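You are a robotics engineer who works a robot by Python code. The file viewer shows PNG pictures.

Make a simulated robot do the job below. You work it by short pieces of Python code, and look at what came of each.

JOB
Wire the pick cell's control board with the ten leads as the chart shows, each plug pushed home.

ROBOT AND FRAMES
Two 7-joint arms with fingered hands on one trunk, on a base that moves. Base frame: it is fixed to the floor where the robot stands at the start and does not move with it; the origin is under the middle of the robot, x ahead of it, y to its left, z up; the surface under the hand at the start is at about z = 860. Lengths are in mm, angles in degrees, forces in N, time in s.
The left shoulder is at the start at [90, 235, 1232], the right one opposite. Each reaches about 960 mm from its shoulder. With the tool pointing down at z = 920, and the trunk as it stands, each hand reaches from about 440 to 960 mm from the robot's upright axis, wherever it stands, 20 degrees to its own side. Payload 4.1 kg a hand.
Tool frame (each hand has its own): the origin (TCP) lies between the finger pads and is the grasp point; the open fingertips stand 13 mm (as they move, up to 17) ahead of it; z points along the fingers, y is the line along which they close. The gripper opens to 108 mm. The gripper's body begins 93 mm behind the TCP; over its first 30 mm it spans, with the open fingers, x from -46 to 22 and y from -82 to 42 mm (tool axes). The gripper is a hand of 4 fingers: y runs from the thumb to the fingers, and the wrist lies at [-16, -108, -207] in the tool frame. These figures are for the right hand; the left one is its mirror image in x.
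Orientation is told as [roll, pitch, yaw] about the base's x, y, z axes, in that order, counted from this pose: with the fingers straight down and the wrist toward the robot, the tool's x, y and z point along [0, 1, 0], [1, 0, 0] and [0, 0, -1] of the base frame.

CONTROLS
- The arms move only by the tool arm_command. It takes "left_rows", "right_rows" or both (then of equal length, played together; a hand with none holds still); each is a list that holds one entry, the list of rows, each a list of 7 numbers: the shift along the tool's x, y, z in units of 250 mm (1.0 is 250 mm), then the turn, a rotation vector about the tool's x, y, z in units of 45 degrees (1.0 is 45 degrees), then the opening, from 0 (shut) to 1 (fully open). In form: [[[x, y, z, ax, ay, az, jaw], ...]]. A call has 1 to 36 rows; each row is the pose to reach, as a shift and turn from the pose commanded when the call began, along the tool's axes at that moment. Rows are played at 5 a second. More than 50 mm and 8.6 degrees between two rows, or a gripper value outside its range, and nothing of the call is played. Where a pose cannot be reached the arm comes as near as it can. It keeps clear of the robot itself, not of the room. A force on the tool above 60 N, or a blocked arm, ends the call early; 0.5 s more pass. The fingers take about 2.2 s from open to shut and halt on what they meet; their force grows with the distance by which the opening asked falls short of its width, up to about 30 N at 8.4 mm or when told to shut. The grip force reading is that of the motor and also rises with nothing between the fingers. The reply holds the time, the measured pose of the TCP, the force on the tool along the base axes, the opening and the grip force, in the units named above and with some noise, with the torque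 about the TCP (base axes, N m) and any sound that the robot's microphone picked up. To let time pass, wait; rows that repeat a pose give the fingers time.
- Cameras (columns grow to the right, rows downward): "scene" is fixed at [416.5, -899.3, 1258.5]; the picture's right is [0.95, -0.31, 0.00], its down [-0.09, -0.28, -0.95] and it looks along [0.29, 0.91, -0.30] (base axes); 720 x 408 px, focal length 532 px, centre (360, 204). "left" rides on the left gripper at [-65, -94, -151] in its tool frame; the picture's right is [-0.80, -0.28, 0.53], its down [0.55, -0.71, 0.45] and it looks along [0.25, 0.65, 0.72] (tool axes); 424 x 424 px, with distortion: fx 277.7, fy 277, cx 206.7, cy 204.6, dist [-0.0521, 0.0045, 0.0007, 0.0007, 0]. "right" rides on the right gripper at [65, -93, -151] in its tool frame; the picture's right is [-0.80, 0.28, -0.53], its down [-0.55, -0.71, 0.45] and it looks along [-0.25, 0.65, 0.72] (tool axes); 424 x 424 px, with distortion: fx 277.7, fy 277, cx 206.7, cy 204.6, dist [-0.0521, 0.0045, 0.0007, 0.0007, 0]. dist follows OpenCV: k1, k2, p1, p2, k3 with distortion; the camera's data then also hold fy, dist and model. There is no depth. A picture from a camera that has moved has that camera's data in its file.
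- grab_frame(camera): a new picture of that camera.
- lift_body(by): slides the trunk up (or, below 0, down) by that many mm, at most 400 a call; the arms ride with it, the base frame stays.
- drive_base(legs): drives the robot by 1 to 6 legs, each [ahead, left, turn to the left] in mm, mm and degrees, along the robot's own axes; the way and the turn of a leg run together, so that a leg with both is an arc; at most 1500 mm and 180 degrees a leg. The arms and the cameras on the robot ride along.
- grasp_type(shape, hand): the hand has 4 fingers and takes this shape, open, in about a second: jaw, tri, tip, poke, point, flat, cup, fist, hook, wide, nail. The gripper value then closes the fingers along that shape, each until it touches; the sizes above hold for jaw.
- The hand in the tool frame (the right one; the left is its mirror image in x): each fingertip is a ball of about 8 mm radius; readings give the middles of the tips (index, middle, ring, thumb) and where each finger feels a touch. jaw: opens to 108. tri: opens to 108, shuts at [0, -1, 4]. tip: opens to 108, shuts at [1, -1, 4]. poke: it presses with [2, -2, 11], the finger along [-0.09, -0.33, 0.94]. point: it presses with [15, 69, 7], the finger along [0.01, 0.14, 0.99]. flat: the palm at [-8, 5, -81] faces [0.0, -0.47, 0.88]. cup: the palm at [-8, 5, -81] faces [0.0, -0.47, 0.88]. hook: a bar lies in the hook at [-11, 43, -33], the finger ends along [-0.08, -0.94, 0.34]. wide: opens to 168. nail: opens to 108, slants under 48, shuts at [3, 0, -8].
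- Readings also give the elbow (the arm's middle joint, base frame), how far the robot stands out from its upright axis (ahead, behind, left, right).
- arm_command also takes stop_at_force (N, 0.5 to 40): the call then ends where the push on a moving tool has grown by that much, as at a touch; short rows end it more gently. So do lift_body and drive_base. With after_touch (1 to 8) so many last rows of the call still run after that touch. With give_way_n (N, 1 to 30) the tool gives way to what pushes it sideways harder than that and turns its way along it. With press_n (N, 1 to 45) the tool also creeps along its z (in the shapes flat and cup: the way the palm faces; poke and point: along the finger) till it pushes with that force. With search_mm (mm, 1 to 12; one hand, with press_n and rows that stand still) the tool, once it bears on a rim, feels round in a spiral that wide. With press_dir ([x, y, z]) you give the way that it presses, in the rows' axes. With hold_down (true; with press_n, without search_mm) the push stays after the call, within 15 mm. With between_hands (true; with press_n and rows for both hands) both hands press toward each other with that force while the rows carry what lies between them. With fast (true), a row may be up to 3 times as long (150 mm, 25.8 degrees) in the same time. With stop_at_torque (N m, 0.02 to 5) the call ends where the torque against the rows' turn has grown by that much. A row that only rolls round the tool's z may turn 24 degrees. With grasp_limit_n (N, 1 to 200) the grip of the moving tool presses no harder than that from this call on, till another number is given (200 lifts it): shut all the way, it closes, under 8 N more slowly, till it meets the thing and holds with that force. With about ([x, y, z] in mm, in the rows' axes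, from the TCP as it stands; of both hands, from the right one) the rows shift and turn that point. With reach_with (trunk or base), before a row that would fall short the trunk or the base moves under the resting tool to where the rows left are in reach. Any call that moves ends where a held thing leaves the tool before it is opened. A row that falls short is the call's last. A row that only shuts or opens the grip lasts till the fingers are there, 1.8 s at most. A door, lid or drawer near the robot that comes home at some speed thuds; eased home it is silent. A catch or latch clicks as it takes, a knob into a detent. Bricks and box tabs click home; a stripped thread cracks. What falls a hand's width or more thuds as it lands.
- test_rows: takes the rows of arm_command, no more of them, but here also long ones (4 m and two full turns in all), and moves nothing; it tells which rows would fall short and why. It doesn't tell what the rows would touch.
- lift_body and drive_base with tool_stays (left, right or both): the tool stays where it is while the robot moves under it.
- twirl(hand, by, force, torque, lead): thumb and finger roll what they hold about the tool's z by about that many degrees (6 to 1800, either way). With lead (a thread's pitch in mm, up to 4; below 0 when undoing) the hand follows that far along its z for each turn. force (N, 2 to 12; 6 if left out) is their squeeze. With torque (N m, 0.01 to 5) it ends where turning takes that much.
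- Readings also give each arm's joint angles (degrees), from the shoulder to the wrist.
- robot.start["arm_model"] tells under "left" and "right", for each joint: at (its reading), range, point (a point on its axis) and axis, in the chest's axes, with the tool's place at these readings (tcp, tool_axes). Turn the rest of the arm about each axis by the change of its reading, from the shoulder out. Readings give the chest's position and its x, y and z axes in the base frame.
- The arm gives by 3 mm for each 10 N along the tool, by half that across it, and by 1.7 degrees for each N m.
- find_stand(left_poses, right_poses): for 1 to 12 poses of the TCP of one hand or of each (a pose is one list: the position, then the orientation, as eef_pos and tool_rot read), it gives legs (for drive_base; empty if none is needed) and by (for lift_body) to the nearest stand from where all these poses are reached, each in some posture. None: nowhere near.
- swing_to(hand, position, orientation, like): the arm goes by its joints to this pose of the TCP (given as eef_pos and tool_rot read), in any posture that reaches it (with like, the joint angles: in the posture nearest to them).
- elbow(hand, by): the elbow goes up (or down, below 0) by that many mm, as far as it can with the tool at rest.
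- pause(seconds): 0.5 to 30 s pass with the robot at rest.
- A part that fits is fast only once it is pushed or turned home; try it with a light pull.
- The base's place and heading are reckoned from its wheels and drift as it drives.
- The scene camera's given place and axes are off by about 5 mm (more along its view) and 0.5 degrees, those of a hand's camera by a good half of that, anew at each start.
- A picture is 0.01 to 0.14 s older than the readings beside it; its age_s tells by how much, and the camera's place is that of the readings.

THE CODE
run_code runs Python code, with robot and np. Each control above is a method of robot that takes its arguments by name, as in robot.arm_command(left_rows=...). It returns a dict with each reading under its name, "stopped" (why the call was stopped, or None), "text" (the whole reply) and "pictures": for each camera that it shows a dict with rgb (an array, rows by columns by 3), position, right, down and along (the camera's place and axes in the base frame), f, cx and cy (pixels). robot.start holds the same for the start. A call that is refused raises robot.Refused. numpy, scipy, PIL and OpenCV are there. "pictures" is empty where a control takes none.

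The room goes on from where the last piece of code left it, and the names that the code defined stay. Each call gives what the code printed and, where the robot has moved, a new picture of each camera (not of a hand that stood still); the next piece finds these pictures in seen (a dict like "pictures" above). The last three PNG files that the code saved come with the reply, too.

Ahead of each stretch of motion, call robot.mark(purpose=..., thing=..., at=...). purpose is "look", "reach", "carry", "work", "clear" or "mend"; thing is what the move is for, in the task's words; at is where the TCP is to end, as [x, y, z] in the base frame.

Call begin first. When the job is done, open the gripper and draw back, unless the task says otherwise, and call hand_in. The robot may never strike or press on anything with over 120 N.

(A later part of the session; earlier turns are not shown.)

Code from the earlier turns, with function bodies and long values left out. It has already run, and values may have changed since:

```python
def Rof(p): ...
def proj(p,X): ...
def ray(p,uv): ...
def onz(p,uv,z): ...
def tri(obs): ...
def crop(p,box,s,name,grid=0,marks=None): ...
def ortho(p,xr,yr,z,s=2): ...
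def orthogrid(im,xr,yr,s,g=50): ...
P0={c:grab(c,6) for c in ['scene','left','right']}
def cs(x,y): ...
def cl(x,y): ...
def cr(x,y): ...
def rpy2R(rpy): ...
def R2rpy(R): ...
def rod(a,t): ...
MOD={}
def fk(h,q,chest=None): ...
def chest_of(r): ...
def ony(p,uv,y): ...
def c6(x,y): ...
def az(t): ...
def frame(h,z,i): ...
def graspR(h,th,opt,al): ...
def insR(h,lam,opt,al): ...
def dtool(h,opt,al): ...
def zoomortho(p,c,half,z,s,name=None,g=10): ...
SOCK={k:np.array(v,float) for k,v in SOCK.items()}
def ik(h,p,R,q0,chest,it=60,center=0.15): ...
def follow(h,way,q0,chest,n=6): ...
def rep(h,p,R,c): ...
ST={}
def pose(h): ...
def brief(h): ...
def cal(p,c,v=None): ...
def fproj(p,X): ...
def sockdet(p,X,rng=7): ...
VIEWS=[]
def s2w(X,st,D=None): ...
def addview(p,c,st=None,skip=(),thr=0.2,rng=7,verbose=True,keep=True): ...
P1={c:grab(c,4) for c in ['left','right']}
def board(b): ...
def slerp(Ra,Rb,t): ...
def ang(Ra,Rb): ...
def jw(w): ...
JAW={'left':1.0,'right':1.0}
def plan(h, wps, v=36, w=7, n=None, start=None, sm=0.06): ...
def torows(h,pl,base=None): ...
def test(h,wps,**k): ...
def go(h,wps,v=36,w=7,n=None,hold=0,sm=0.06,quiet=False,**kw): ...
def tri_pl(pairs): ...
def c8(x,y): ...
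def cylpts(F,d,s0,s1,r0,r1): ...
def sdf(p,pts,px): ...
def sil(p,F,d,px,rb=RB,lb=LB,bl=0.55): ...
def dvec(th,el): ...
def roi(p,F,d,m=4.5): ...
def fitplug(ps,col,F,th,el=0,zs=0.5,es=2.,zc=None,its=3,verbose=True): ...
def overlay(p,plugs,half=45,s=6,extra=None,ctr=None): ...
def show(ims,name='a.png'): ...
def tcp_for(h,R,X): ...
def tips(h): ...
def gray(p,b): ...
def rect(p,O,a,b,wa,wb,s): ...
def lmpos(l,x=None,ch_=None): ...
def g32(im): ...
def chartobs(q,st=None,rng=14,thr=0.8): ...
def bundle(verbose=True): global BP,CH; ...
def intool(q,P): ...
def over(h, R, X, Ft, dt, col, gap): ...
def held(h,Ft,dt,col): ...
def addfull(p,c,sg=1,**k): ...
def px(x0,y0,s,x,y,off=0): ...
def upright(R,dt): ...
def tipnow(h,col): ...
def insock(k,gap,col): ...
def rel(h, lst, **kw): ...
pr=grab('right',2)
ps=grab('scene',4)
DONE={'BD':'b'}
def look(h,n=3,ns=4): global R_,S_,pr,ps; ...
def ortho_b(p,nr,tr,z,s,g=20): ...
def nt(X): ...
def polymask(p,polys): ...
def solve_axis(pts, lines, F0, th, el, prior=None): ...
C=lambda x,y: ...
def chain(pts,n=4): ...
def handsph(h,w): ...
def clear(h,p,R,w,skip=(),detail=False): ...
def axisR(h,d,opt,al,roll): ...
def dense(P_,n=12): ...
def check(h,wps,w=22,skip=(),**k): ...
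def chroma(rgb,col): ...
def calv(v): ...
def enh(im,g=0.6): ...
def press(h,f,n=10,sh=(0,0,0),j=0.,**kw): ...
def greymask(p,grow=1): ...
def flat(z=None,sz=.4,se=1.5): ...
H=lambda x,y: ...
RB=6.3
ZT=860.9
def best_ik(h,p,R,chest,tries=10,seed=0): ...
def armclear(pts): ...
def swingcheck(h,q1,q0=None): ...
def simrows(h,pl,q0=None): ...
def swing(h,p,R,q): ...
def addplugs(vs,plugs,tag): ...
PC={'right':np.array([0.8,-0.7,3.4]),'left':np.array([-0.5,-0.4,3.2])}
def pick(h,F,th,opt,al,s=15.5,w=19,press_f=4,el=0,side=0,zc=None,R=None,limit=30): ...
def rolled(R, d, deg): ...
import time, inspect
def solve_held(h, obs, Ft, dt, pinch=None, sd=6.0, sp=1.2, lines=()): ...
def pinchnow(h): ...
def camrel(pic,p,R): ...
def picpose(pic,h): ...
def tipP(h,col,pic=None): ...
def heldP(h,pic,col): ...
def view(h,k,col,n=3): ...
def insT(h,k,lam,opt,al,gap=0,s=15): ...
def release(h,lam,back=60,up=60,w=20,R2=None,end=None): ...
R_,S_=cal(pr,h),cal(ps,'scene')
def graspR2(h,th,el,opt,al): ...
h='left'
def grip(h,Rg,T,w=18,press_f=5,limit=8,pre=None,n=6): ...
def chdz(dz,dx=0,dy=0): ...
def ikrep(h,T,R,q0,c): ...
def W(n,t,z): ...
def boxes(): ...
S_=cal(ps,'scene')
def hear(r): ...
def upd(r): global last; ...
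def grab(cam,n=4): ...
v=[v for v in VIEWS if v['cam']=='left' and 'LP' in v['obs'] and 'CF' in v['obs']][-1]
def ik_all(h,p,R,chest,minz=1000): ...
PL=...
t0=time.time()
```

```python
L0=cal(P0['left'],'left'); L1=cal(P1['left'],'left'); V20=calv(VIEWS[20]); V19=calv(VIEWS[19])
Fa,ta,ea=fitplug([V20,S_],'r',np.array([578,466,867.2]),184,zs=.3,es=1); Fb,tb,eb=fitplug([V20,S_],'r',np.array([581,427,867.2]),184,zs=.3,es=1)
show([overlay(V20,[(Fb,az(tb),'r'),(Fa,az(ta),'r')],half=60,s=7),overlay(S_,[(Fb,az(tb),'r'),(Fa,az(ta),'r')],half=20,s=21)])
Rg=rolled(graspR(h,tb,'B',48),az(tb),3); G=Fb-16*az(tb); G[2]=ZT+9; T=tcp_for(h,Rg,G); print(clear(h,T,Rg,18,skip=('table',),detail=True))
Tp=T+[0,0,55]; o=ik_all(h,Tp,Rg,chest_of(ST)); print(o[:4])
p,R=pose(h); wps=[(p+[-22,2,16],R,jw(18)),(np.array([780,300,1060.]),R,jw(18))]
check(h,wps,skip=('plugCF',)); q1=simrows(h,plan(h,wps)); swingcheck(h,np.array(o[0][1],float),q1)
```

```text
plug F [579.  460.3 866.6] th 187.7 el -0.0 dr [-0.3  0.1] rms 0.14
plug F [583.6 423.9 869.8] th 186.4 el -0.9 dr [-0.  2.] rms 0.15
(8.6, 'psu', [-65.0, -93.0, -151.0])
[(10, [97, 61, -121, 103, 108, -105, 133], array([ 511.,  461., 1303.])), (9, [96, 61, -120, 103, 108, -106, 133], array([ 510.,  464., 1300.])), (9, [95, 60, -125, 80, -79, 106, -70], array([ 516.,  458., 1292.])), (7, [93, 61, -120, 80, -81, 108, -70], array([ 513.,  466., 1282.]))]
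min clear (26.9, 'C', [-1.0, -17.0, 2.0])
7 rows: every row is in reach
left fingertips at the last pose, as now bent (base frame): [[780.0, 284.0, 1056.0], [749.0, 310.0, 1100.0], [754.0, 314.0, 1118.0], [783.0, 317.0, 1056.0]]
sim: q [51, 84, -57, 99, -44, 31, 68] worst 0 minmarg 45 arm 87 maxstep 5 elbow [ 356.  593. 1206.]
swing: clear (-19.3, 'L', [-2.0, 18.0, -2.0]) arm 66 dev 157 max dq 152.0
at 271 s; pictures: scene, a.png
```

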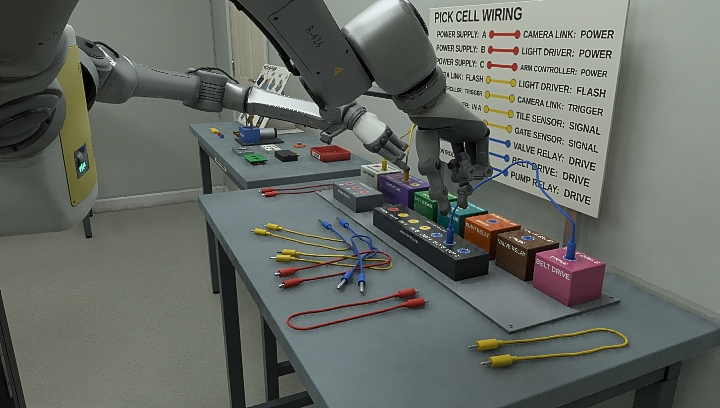

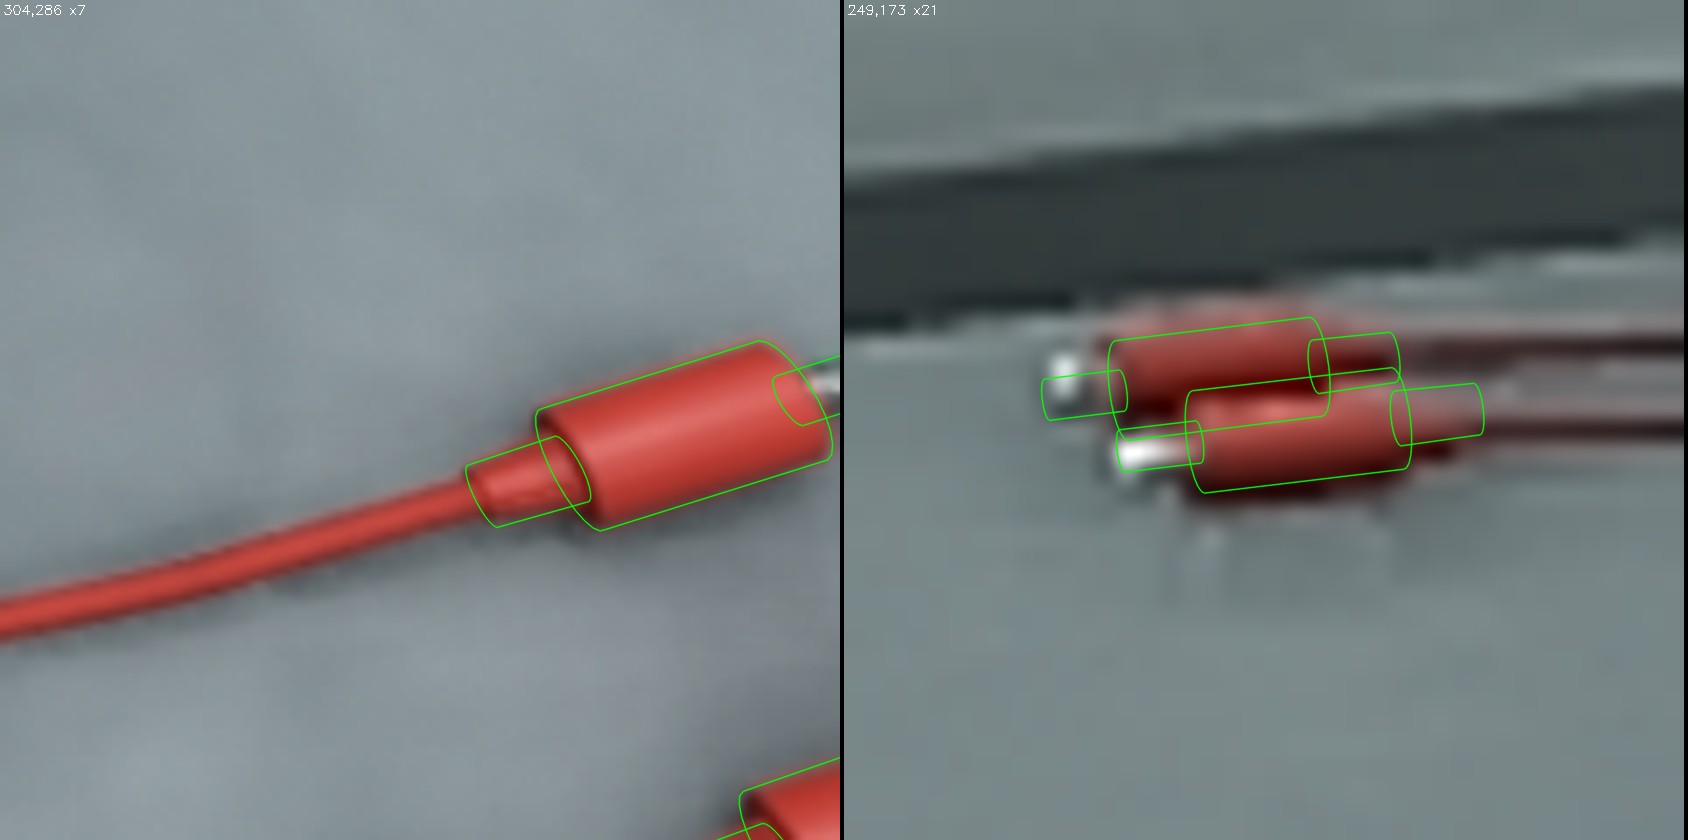

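```python
def swingcheck(h,q1,q0=None,ch=None):
    q0=np.array(ST[h+'_joint angles']) if q0 is None else np.array(q0,float); q1=np.array(q1,float); ch=chest_of(ST) if ch is None else ch; pa=fk(h,q0,ch)[0]; pb=fk(h,q1,ch)[0]; c=[];dev=0;ac=[];P_=[]
    for t in np.linspace(0,1,25):
        p,R,pts,_=fk(h,q0+(q1-q0)*t,ch); c.append(clear(h,p,R,JAW[h]*108,detail=True)); ac.append(armclear(pts)); P_.append(p)
        u=np.clip((p-pa)@(pb-pa)/((pb-pa)@(pb-pa)),0,1); dev=max(dev,np.linalg.norm(p-pa-u*(pb-pa)))
    print('swing: clear',min(c,key=lambda x:x[0]),'arm',round(min(ac)),'dev',round(dev),'max dq',np.abs(q1-q0).max().round(),'path',[x.round().astype(int).tolist() for x in P_[::6]])
Fb=np.array([581.5,425,867.2]); tb=185
Rg=rolled(graspR(h,tb,'B',48),az(tb),3); G=Fb-16*az(tb); G[2]=ZT+9; T=tcp_for(h,Rg,G); Tp=T+[0,0,50]
c=chdz(120); o=ik_all(h,Tp,Rg,c); print(o[:4])
for end in ([800,290,1000.],[740,330,1000.],[690,360,1000.]):
    wps=[(p+[-22,2,14],R,jw(18)),(np.array(end),R,jw(18))]
    check(h,wps,skip=('plugCF',)); q1=simrows(h,plan(h,wps)); swingcheck(h,[x for x in o if x[1][5]>0][0][1],q1,c)
```

```text
[(17, [81, 52, -122, 71, -83, 98, -69], array([ 540.,  441., 1321.])), (14, [80, 55, -115, 95, 98, -101, 134], array([ 529.,  457., 1321.])), (14, [78, 53, -115, 71, -87, 101, -69], array([ 532.,  452., 1310.])), (14, [79, 53, -116, 71, -86, 101, -69], array([ 533.,  451., 1311.]))]
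min clear (25.9, 'C', [-1.0, -17.0, 2.0])
6 rows: every row is in reach
left fingertips at the last pose, as now bent (base frame): [[800.0, 274.0, 997.0], [769.0, 300.0, 1040.0], [774.0, 304.0, 1058.0], [803.0, 307.0, 996.0]]
sim: q [48, 78, -58, 95, -45, 29, 63] worst 0 minmarg 49 arm 86 maxstep 5 elbow [ 377.  582. 1166.]
swing: clear (2.4, 'table', [-1.0, 20.0, 5.0]) arm 56 dev 136 max dq 132.0 path [[800, 290, 1120], [761, 262, 1005], [698, 269, 918], [633, 331, 879], [594, 431, 919]]
min clear (27.0, 'C', [-1.0, -17.0, 2.0])
7 rows: every row is in reach
left fingertips at the last pose, as now bent (base frame): [[740.0, 314.0, 996.0], [709.0, 340.0, 1040.0], [714.0, 344.0, 1058.0], [743.0, 347.0, 996.0]]
sim: q [34, 87, -49, 104, -38, 28, 55] worst 0 minmarg 40 arm 87 maxstep 6 elbow [ 311.  608. 1183.]
swing: clear (-4.2, 'table', [-1.0, 20.0, 5.0]) arm 55 dev 144 max dq 124.0 path [[740, 330, 1120], [713, 290, 1006], [659, 276, 915], [606, 327, 873], [594, 431, 919]]
min clear (26.5, 'C', [-1.0, -17.0, 2.0])
9 rows: every row is in reach
left fingertips at the last pose, as now bent (base frame): [[690.0, 344.0, 996.0], [659.0, 370.0, 1040.0], [664.0, 374.0, 1058.0], [693.0, 377.0, 995.0]]
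sim: q [17, 94, -36, 110, -28, 27, 44] worst 0 minmarg 34 arm 87 maxstep 8 elbow [ 255.  619. 1206.]
swing: clear (-11.3, 'table', [-1.0, 20.0, 5.0]) arm 48 dev 151 max dq 113.0 path [[690, 360, 1120], [672, 315, 1010], [625, 278, 915], [580, 318, 866], [594, 431, 919]]
at 271 s; pictures: scene
```

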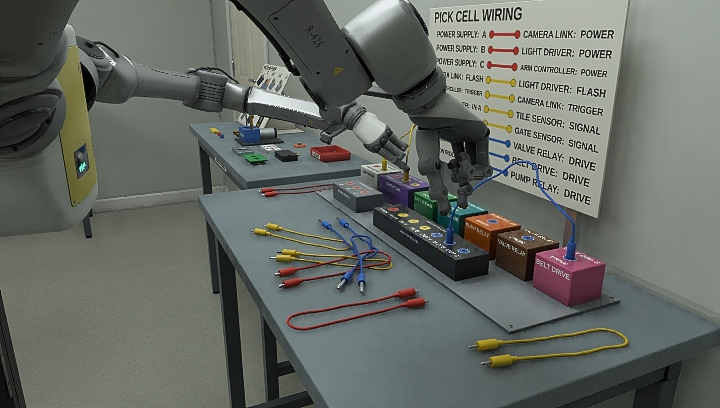

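```python
wps=[(p+[-22,2,14],R,jw(18)),(np.array([810,280,1000.]),R,jw(18))]; q1=simrows(h,plan(h,wps))
Tp=T+[10,-15,105]; o=[x for x in ik_all(h,Tp,Rg,c) if x[1][5]>0]; print(o[:2]); swingcheck(h,o[0][1],q1,c)
robot.mark(purpose='clear',thing='yellow plug in CAMERA LINK: FLASH',at=[810,280,1000])
go(h,wps,quiet=True)
robot.mark(purpose='reach',thing='red lead at the left, first plug',at=[float(a) for a in T])
upd(robot.lift_body(by=120)); swingcheck(h,o[0][1])
swing(h,Tp,Rg,o[0][1])
go(h,[(T+[0,0,36],Rg,jw(19))],hold=1)
look(h,3,4)
show([overlay(R_,[(Fb,az(tb),'r'),(Fa,az(ta),'r')],half=60,s=7),overlay(S_,[(Fb,az(tb),'r'),(Fa,az(ta),'r')],half=20,s=21)])
```

```text
sim: q [50, 76, -59, 94, -46, 29, 65] worst 0 minmarg 50 arm 87 maxstep 6 elbow [ 389.  576. 1165.]
[(14, [89, 53, -124, 75, -79, 101, -69], array([ 541.,  436., 1364.])), (11, [85, 55, -118, 74, -83, 104, -69], array([ 535.,  447., 1351.]))]
swing: clear (49.5, 'table', [-1.0, 20.0, 5.0]) arm 120 dev 137 max dq 134.0 path [[810, 280, 1120], [769, 245, 1023], [709, 250, 952], [648, 311, 928], [610, 407, 981]]
swing: clear (48.2, 'table', [-1.0, 22.0, 5.0]) arm 119 dev 137 max dq 134.0 path [[805, 282, 1122], [766, 247, 1024], [707, 251, 952], [647, 312, 927], [611, 408, 980]]
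t 277.9 left pos [609.4, 411.2, 976.9] rot [41.9, -3.2, 95.0] F [-0.2, 0.3, 0.7] T [0.02, 0.02, 0.01] open 17.2 grip 0.0 q [88.4, 54.3, -122.8, 76.2, -80.1, 101.7, -68.0] tips [-0.2, 17.0, 3.8] [0.2, -18.1, 3.6] stopped None
[536.9, 437.9, 1362.2]
t 279.1 left pos [598.7, 427.8, 909.1] rot [42.4, -2.9, 95.0] F [-0.7, -0.6, 0.4] T [-0.01, -0.05, 0.02] open 17.2 grip 0.0 q [81.0, 51.6, -122.9, 71.0, -82.0, 96.6, -68.9] tips [-0.2, 17.0, 3.8] [0.2, -18.1, 3.6] stopped None
   >> left joints allow a turn about the tool's z of: [100.0, -50.0]
   err [-0.5  1.   0.5] ang 0.4
at 279 s; pictures: scene, right, left, a.png
```

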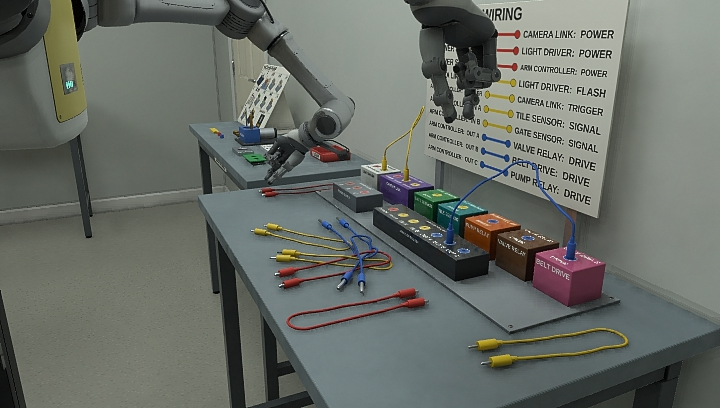

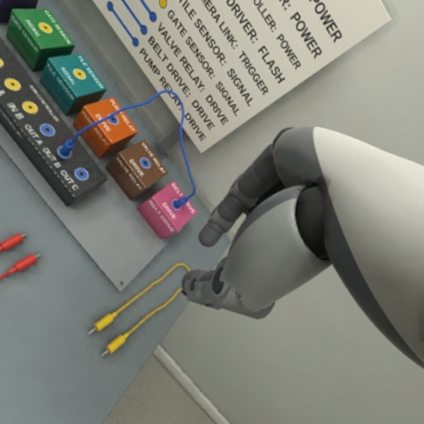

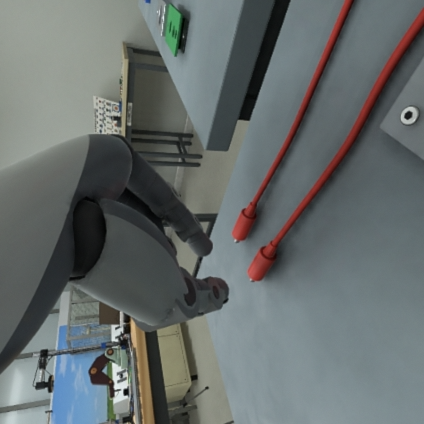

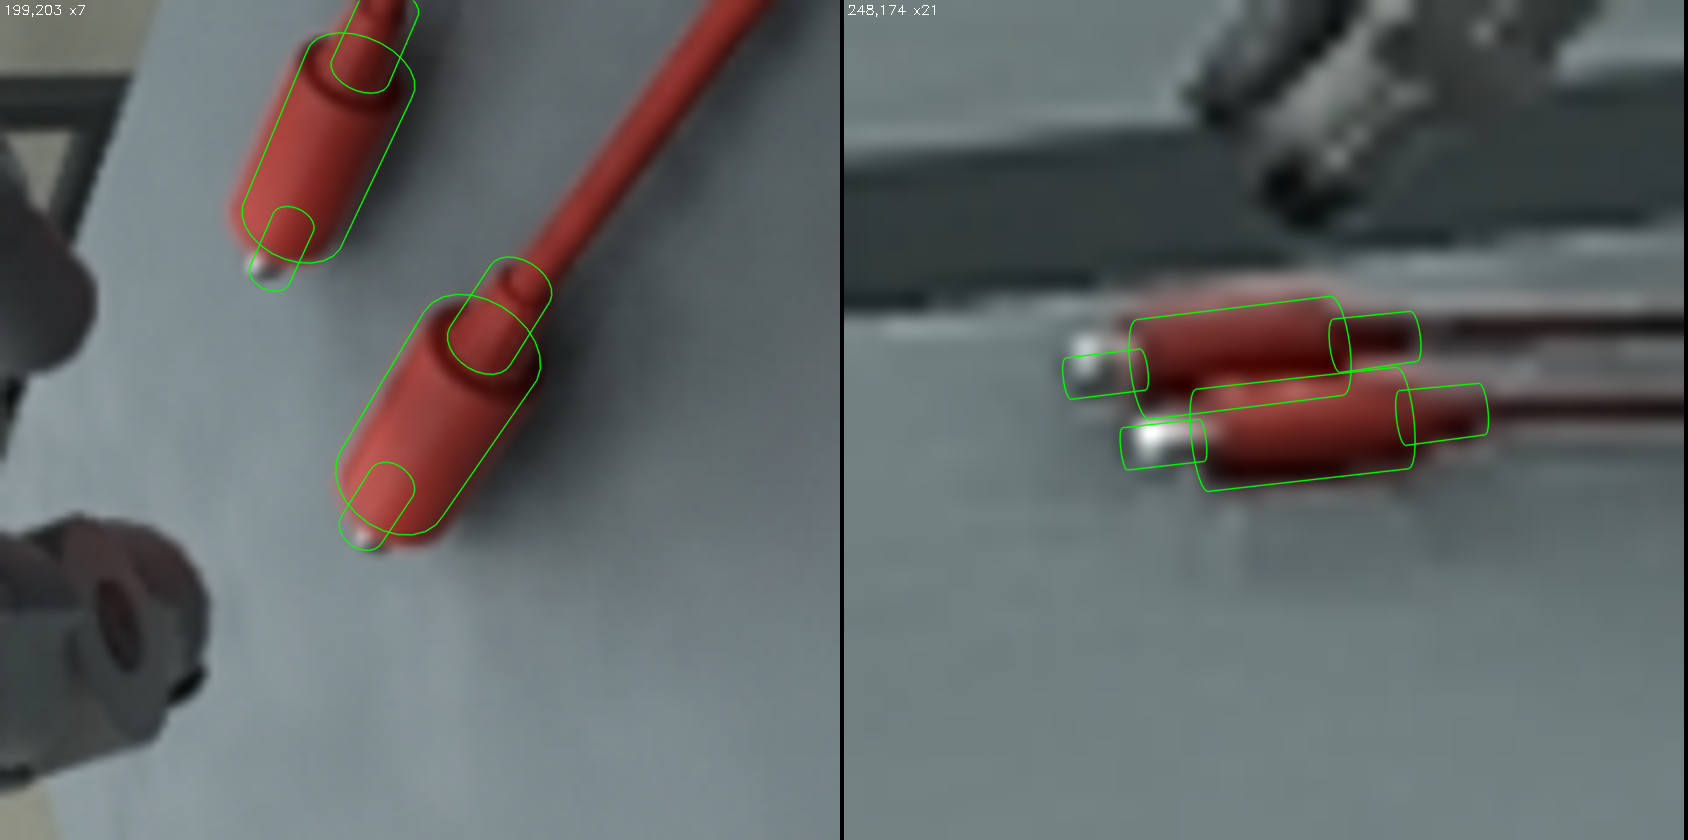

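```python
Fb,tb,eb=fitplug([R_],'r',Fb,tb,zs=.3,es=1); Fa,ta,ea=fitplug([R_],'r',Fa,ta,zs=.3,es=1)
def touchdown(h,Rg,G,w=18,limit=8,over_=1.5,pf=None,quiet=False):
    # G: pinch centre in the frame of the last picture; the move is made relative to the pictured pose
    p,R=picpose(pr,h); pm,Rm=pose(h); T=tcp_for(h,Rg,G)+(pm-p)
    go(h,[(T+[0,0,9],Rg,jw(w))],v=16,w=4,quiet=True)
    r=rel(h,[([0,0,-z],jw(w)) for z in (3.5,7,9+over_)],stop_at_force=2.0)
    print('down',pose(h)[0]-T,ST[h+'_ft_force'],'stop' if ST['stopped'] else None,ST[h+'_touch'])
    if pf: r=press(h,pf,n=3,grasp_limit_n=limit); JAW[h]=0
    else: r=rel(h,[([0,0,0],0.)]*2,grasp_limit_n=limit); brief(h)
    tilt(h); return T
def tilt(h):
    t=ST[h+'_touch']; c=np.array(ST[h+'_fingertips']); 
    if t is None or t[0] is None or t[3] is None: print('no touch pair'); return
    print('contact vec idx',np.array(t[0])-c[0],'thumb',np.array(t[3])-c[3],'touch dist %.1f tips %.1f'%(np.linalg.norm(np.array(t[0])-t[3]),np.linalg.norm(c[0]-c[3])))
Rg=rolled(graspR(h,tb,'B',48),az(tb),3); G=Fb-16.5*az(tb); G[2]=ZT+9
print(clear(h,tcp_for(h,Rg,G),Rg,18,skip=('table',),detail=True))
T=touchdown(h,Rg,G,pf=2.5)
look(h,3,4); p,R=picpose(pr,h); print('PC',p+R@PC[h],G)
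show([overlay(R_,[(Fb,az(tb),'r')],half=35,s=12),overlay(S_,[(Fb,az(tb),'r')],half=20,s=21)])
```

```text
plug F [581.7 423.6 867.3] th 185.5 el 0.4 dr [-0.2] rms 0.06
plug F [577.7 461.1 867.2] th 185.6 el -0.2 dr [-0.2] rms 0.07
(8.6, 'psu', [-65.0, -93.0, -151.0])
down [ 2.3 -1.   1.6] [0.0, -0.2, 0.5] stop [None, None, None, [-2.3, -22.2, 13.9]]
t 283.3 left pos [602.5, 424.8, 872.5] rot [41.8, -3.0, 95.7] F [-0.1, -0.4, 1.7] T [0.0, 0.01, -0.02] open 7.2 grip 7.9 q [77.2, 48.2, -122.3, 65.7, -82.2, 94.8, -68.9] tips [-1.5, 11.1, 3.3] [0.0, -11.6, 3.0] stopped None
   >> left_touch: [[-1.7, 5.2, 4.4], -, -, [-2.6, -6.3, 5.0]]
   >> left joints allow a turn about the tool's z of: [100.0, -50.0]
moved [-2.2  0.8 -0.3]
contact vec idx [-0.2 -5.9  1.1] thumb [-2.6  5.3  2. ] touch dist 11.6 tips 22.8
PC [598.5 424.2 871.1] [598.1 425.2 869.9]
at 283 s; pictures: scene, left, a.png
```

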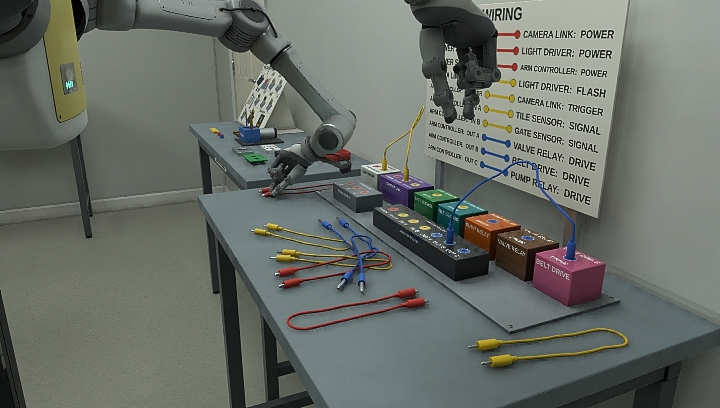

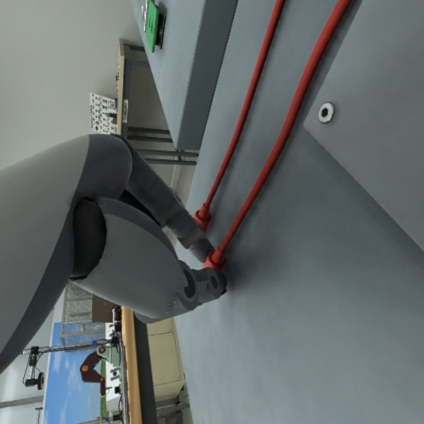

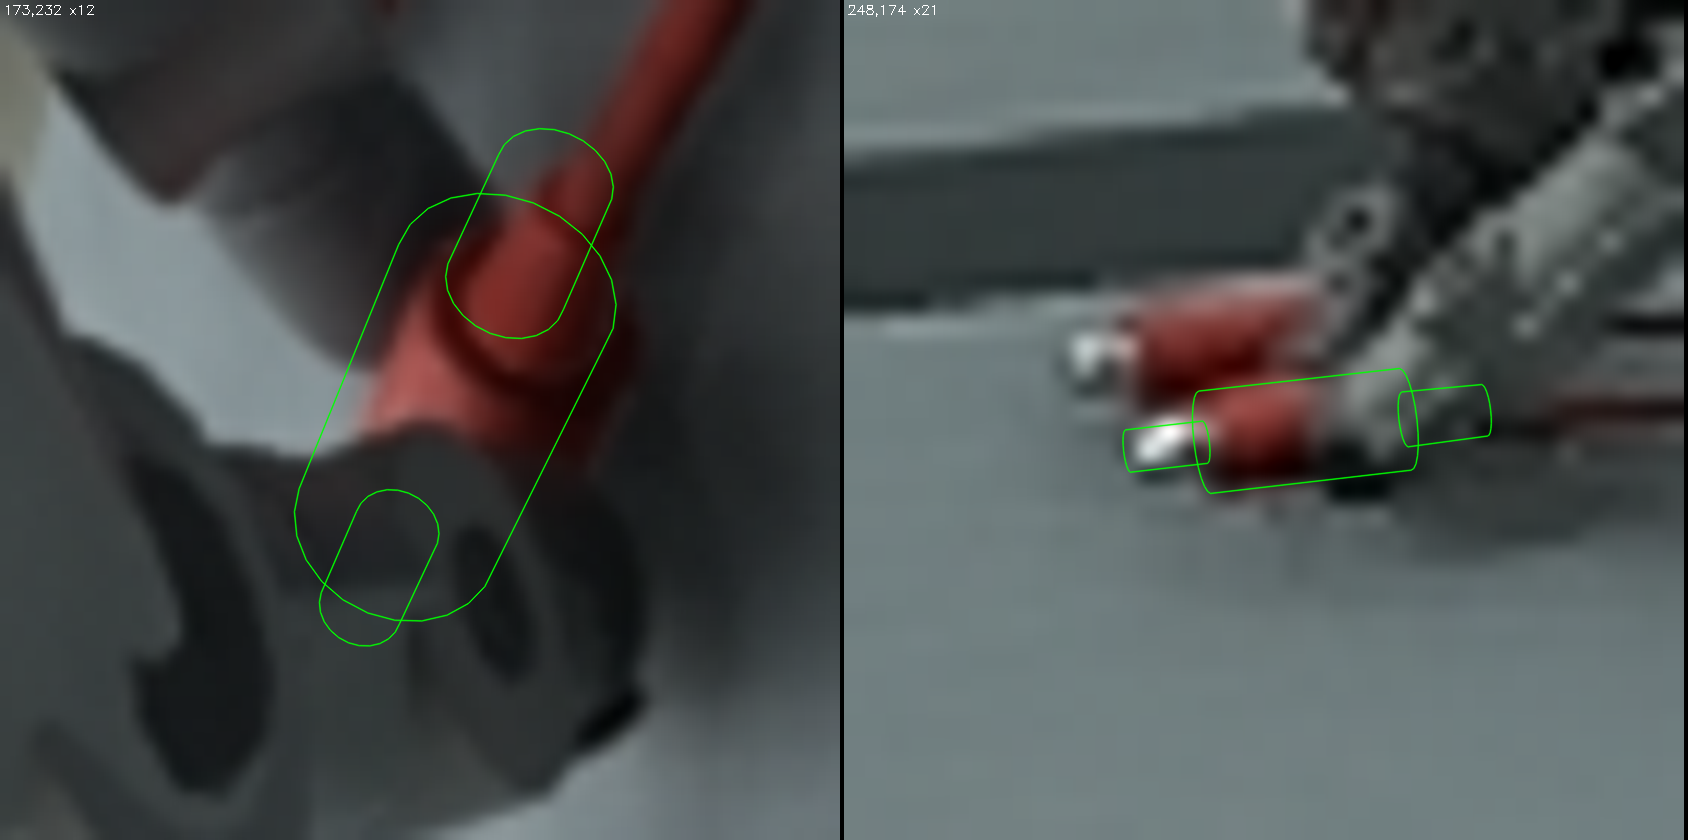

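```python
Ft,dt=R.T@(Fb-p),R.T@az(tb); print(Ft,dt*100)
robot.mark(purpose='carry',thing='red plug to POWER SUPPLY: A',at=[float(a) for a in SOCK['PA']+[0,0,30]])
rel(h,[([0,0,z],0.) for z in (3,8,15,24)]); brief(h); tilt(h)
look(h,3,4)
show([overlay(R_,heldP(h,pr,'r'),half=35,s=12),overlay(S_,heldP(h,pr,'r'),half=20,s=21)])
```

```text
[ 9.6  0.5 17.2] [74.8  0.1 66.4]
t 284.6 left pos [602.4, 424.2, 896.5] rot [41.7, -3.0, 95.7] F [-0.5, -0.6, -0.6] T [-0.02, -0.01, 0.03] open 5.2 grip 4.0 q [79.6, 50.2, -122.2, 68.9, -82.1, 96.1, -68.3] tips [-0.8, 12.0, 4.8] [0.0, -13.3, 4.0] stopped None
   >> left_touch: [[-1.6, 6.4, 6.2], -, -, [-2.5, -5.5, 5.2]]
   >> left joints allow a turn about the tool's z of: [100.0, -50.0]
contact vec idx [-0.8 -5.6  1.4] thumb [-2.5  7.8  1.2] touch dist 12.0 tips 25.3
at 285 s; pictures: scene, left, a.png
```

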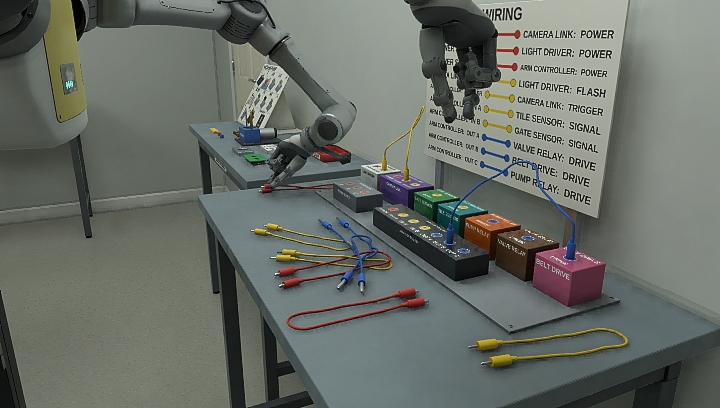

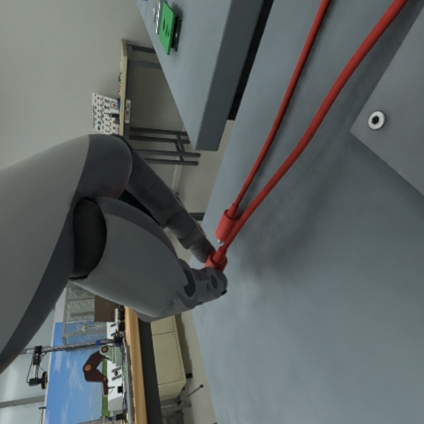

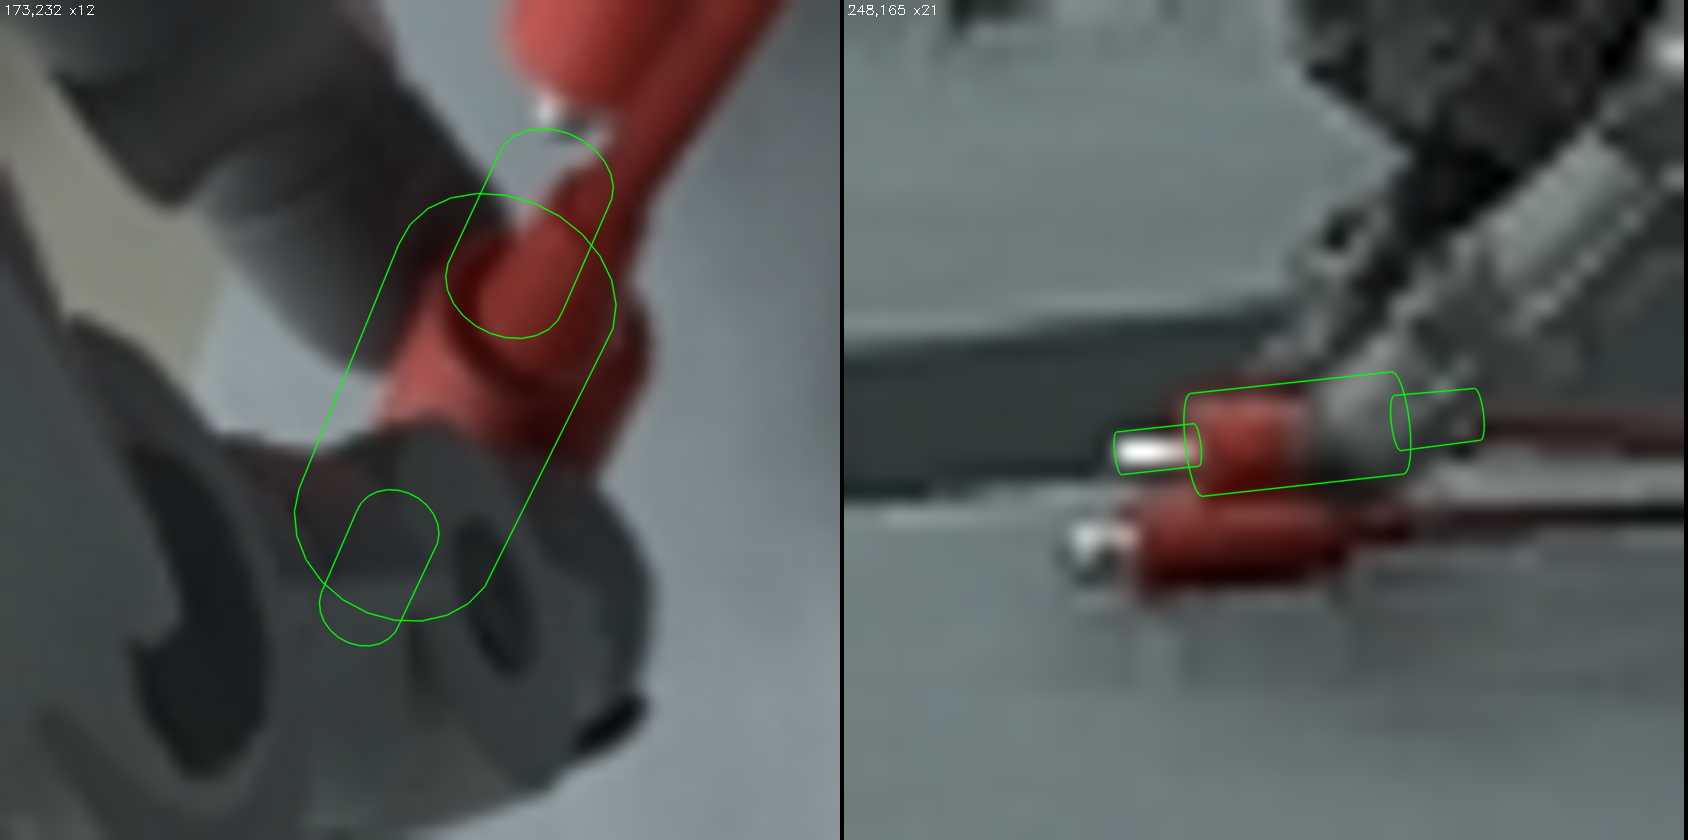

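```python
P=picpose(pr,h); p,R=P
Ft,dt=solve_held(h,[(R_,P,-25,px(173,232,12,548,335),.5),(R_,P,-35,px(173,232,12,598,215),.8),(S_,P,9.5,px(248,165,21,1115,452,844),.7),(S_,P,0,px(248,165,21,1190,445,844),.7)],Ft,dt,pinch=pinchnow(h)+np.array([-.67,0,.74])*1.9,sp=.8)
Ri=upright(insR(h,182,'B',48),dt); Th=over(h,Ri,SOCK['PA'],Ft,dt,'r',8); Tm=over(h,Ri,np.array([690,365,900.]),Ft,dt,'r',0)
p,R=pose(h)
wps=[((p+Tm)/2+[-15,0,-4],slerp(R,Ri,.5),0),(Tm,Ri,0)]
wps2=[(Th+[-45,15,8],Ri,0),(Th,Ri,0)]
check(h,wps+wps2,v=30); simrows(h,plan(h,wps+wps2,v=30)); print(clear(h,Th-[0,0,17],Ri,13,skip=('psu',),detail=True))
```

```text
F [10.7 -0.9 18.7] d [79.4  1.5 60.8] dang [-4.1 -0.8] sd [1.  1.3 0.9 2.3 3.1] res [-1.1 -1.2  0.7  0.7 -0.6  0.2 -0.5  0.5 -0.7 -0.1  0.2 -0.2  0.3  1.2 -0.8 -1.6]
min clear (23.7, 'table', [-1.0, -12.0, 2.0])
19 rows: every row is in reach
left fingertips at the last pose, as now bent (base frame): [[777.0, 340.0, 942.0], [719.0, 325.0, 973.0], [703.0, 321.0, 963.0], [776.0, 316.0, 942.0]]
sim: q [84, 47, -117, 103, -147, 87, 27] worst 0 minmarg 13 arm 40 maxstep 9 elbow [ 558.  410. 1328.]
(52.1, 'board', [28.0, 29.0, -38.0])
at 285 s; pictures: scene
```

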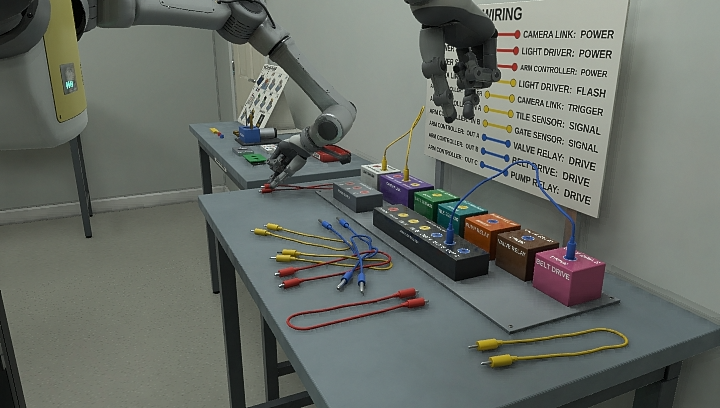

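```python
go(h,wps,v=30); tilt(h)
t_=ST[h+'_touch']
if not ST['stopped'] and t_ and t_[0] is not None and t_[3] is not None and np.linalg.norm(np.array(t_[0])-t_[3])>11:
    go(h,wps2,v=26,hold=1); tilt(h)
view(h,'PA','r')
```

```text
t 288.2 left pos [682.1, 365.1, 931.4] rot [-52.3, 1.0, 91.8] F [-0.4, -0.4, -0.5] T [-0.02, 0.0, -0.01] open 5.7 grip 3.6 q [80.4, 53.6, -121.0, 118.4, -154.6, 95.5, 36.0] tips [-0.8, 12.0, 4.8] [0.0, -12.1, 3.3] stopped None
   >> left_touch: [[-1.8, 6.3, 6.1], -, -, [-1.6, -5.9, 6.7]]
   >> left joints allow a turn about the tool's z of: [30.0, -290.0]
   err [ 0.5 -0.8  2. ] ang 0.3
contact vec idx [-1.  -5.7  1.3] thumb [-1.6  6.2  3.4] touch dist 12.2 tips 24.2
t 290.5 left pos [771.9, 329.1, 943.3] rot [-52.7, 1.1, 91.8] F [-0.5, 0.0, 0.1] T [0.01, -0.02, 0.0] open 0.0 grip 2.3 q [83.0, 48.7, -115.4, 104.4, -148.6, 88.7, 27.0] tips [-1.4, 7.3, 4.5] [-0.5, -8.1, 2.9] stopped stopped in row 7 (left hand): the held thing left the tool; the commanded pose is now the measured one
   >> left joints allow a turn about the tool's z of: [40.0, -290.0]
   >> stopped in row 7 (left hand): the held thing left the tool; the commanded pose is now the measured one
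   err [-0.5 -0.1 -0.7] ang 0.3
contact vec idx [-0.4 -1.   1.6] thumb [-1.1  2.2  3.8] touch dist 12.2 tips 15.5
tip-sock [-1.4  0.4  6.9]
at 290 s; pictures: scene, left, a.png
```

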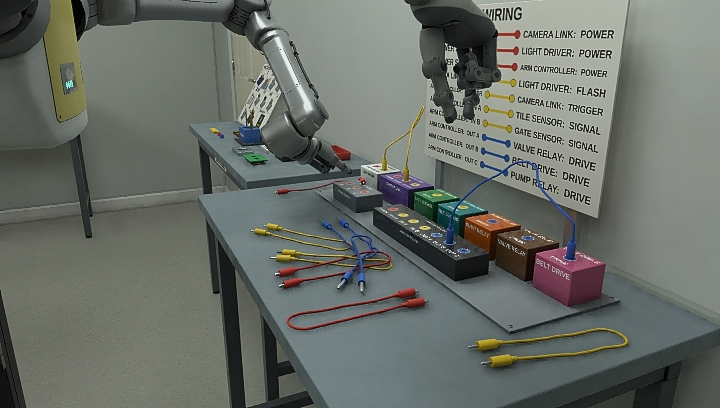

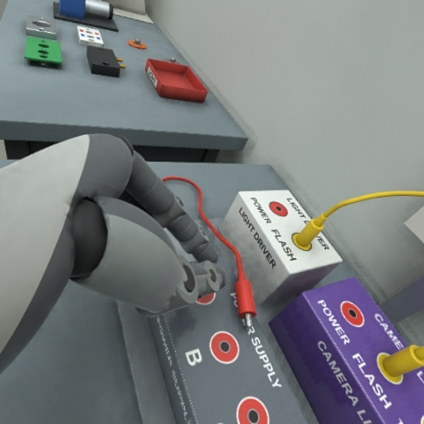

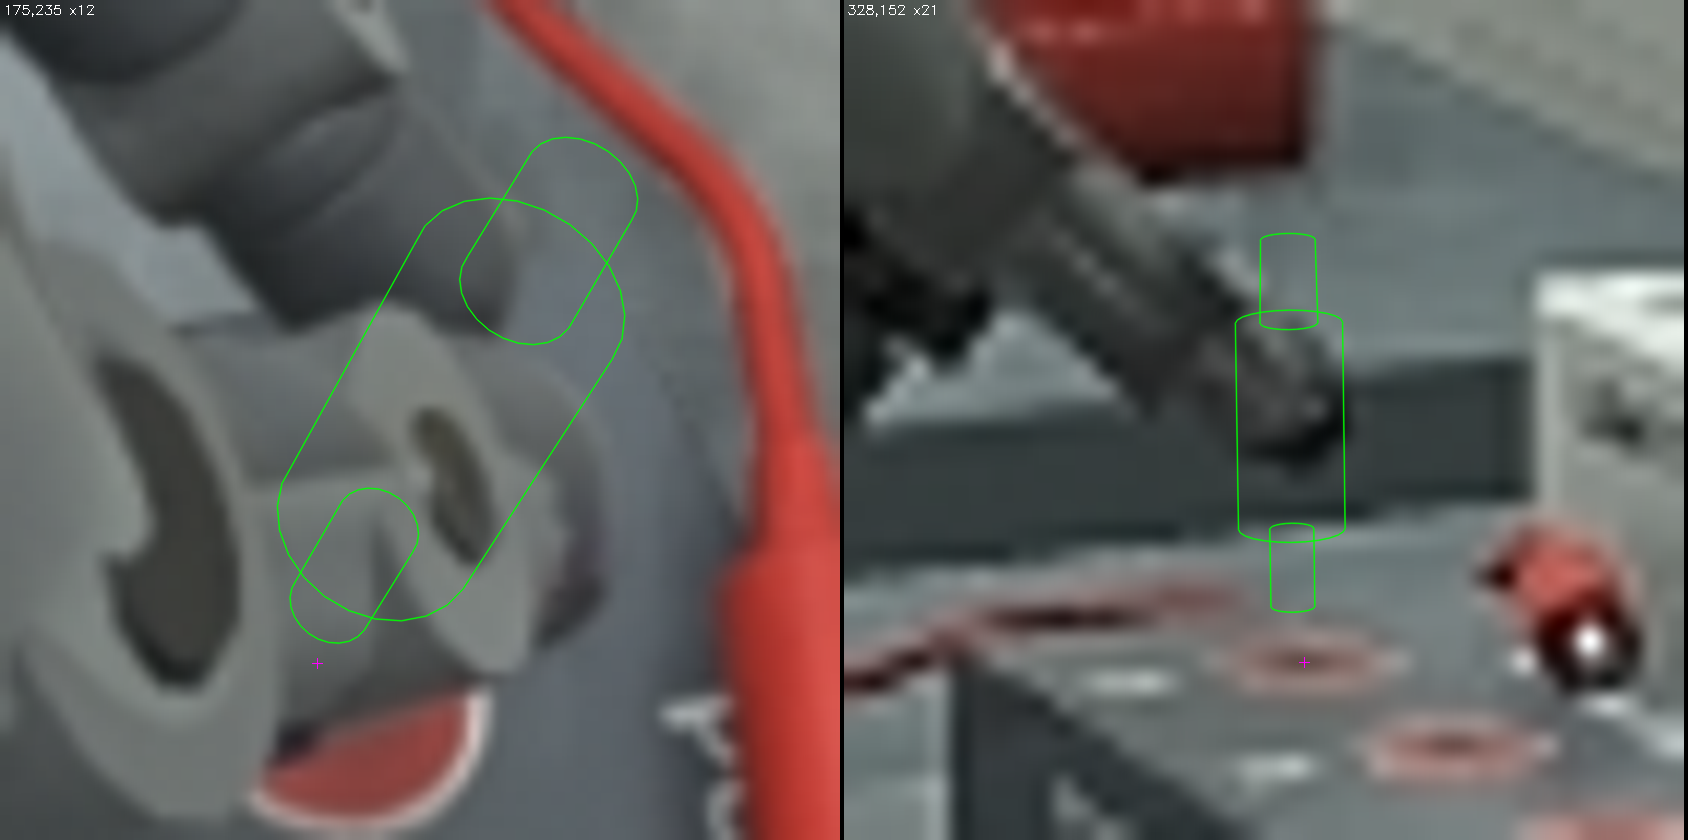

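```python
look(h,3,4); addfull(pr,h,skip=DONE); bundle(False); Rv=calv(VIEWS[-1]); S_=cal(ps,'scene')
zt=SOCK['PA'][2]+RB
g=onz(Rv,[(248,315)],zt)[0]; g2=onz(Rv,[(243,284)],zt)[0]; th=np.degrees(np.arctan2(*(g-g2)[1::-1]))
F4,th4,el4=fitplug([Rv],'r',g,th,zs=.3,es=2,zc=zt); d4=dvec(th4,el4); print(nt(F4),nt(F4-25*d4),nt(SOCK['PA']))
show([overlay(Rv,[(F4,d4,'r')],half=50,s=8),ortho_b(Rv,(720,980),(120,400),906.6,3)])
show([enh(crop(S_,(250,150,400,215),11,'c.png',grid=10))],'b.png')
```

```text
left PB(0.5,-1.1|0.02) LP(0.9,-0.8|0.02) CP(1.2,-1.2|0.03)
chart pts 0
plug F [808.  304.5 913.4] th -103.2 el 2.0 dr [-0.] rms 0.12
[841.3 194.7 913.4] [850.2 218.  912.5] [817.5 221.8 906.6]
at 290 s; pictures: a.png, c.png, b.png
```

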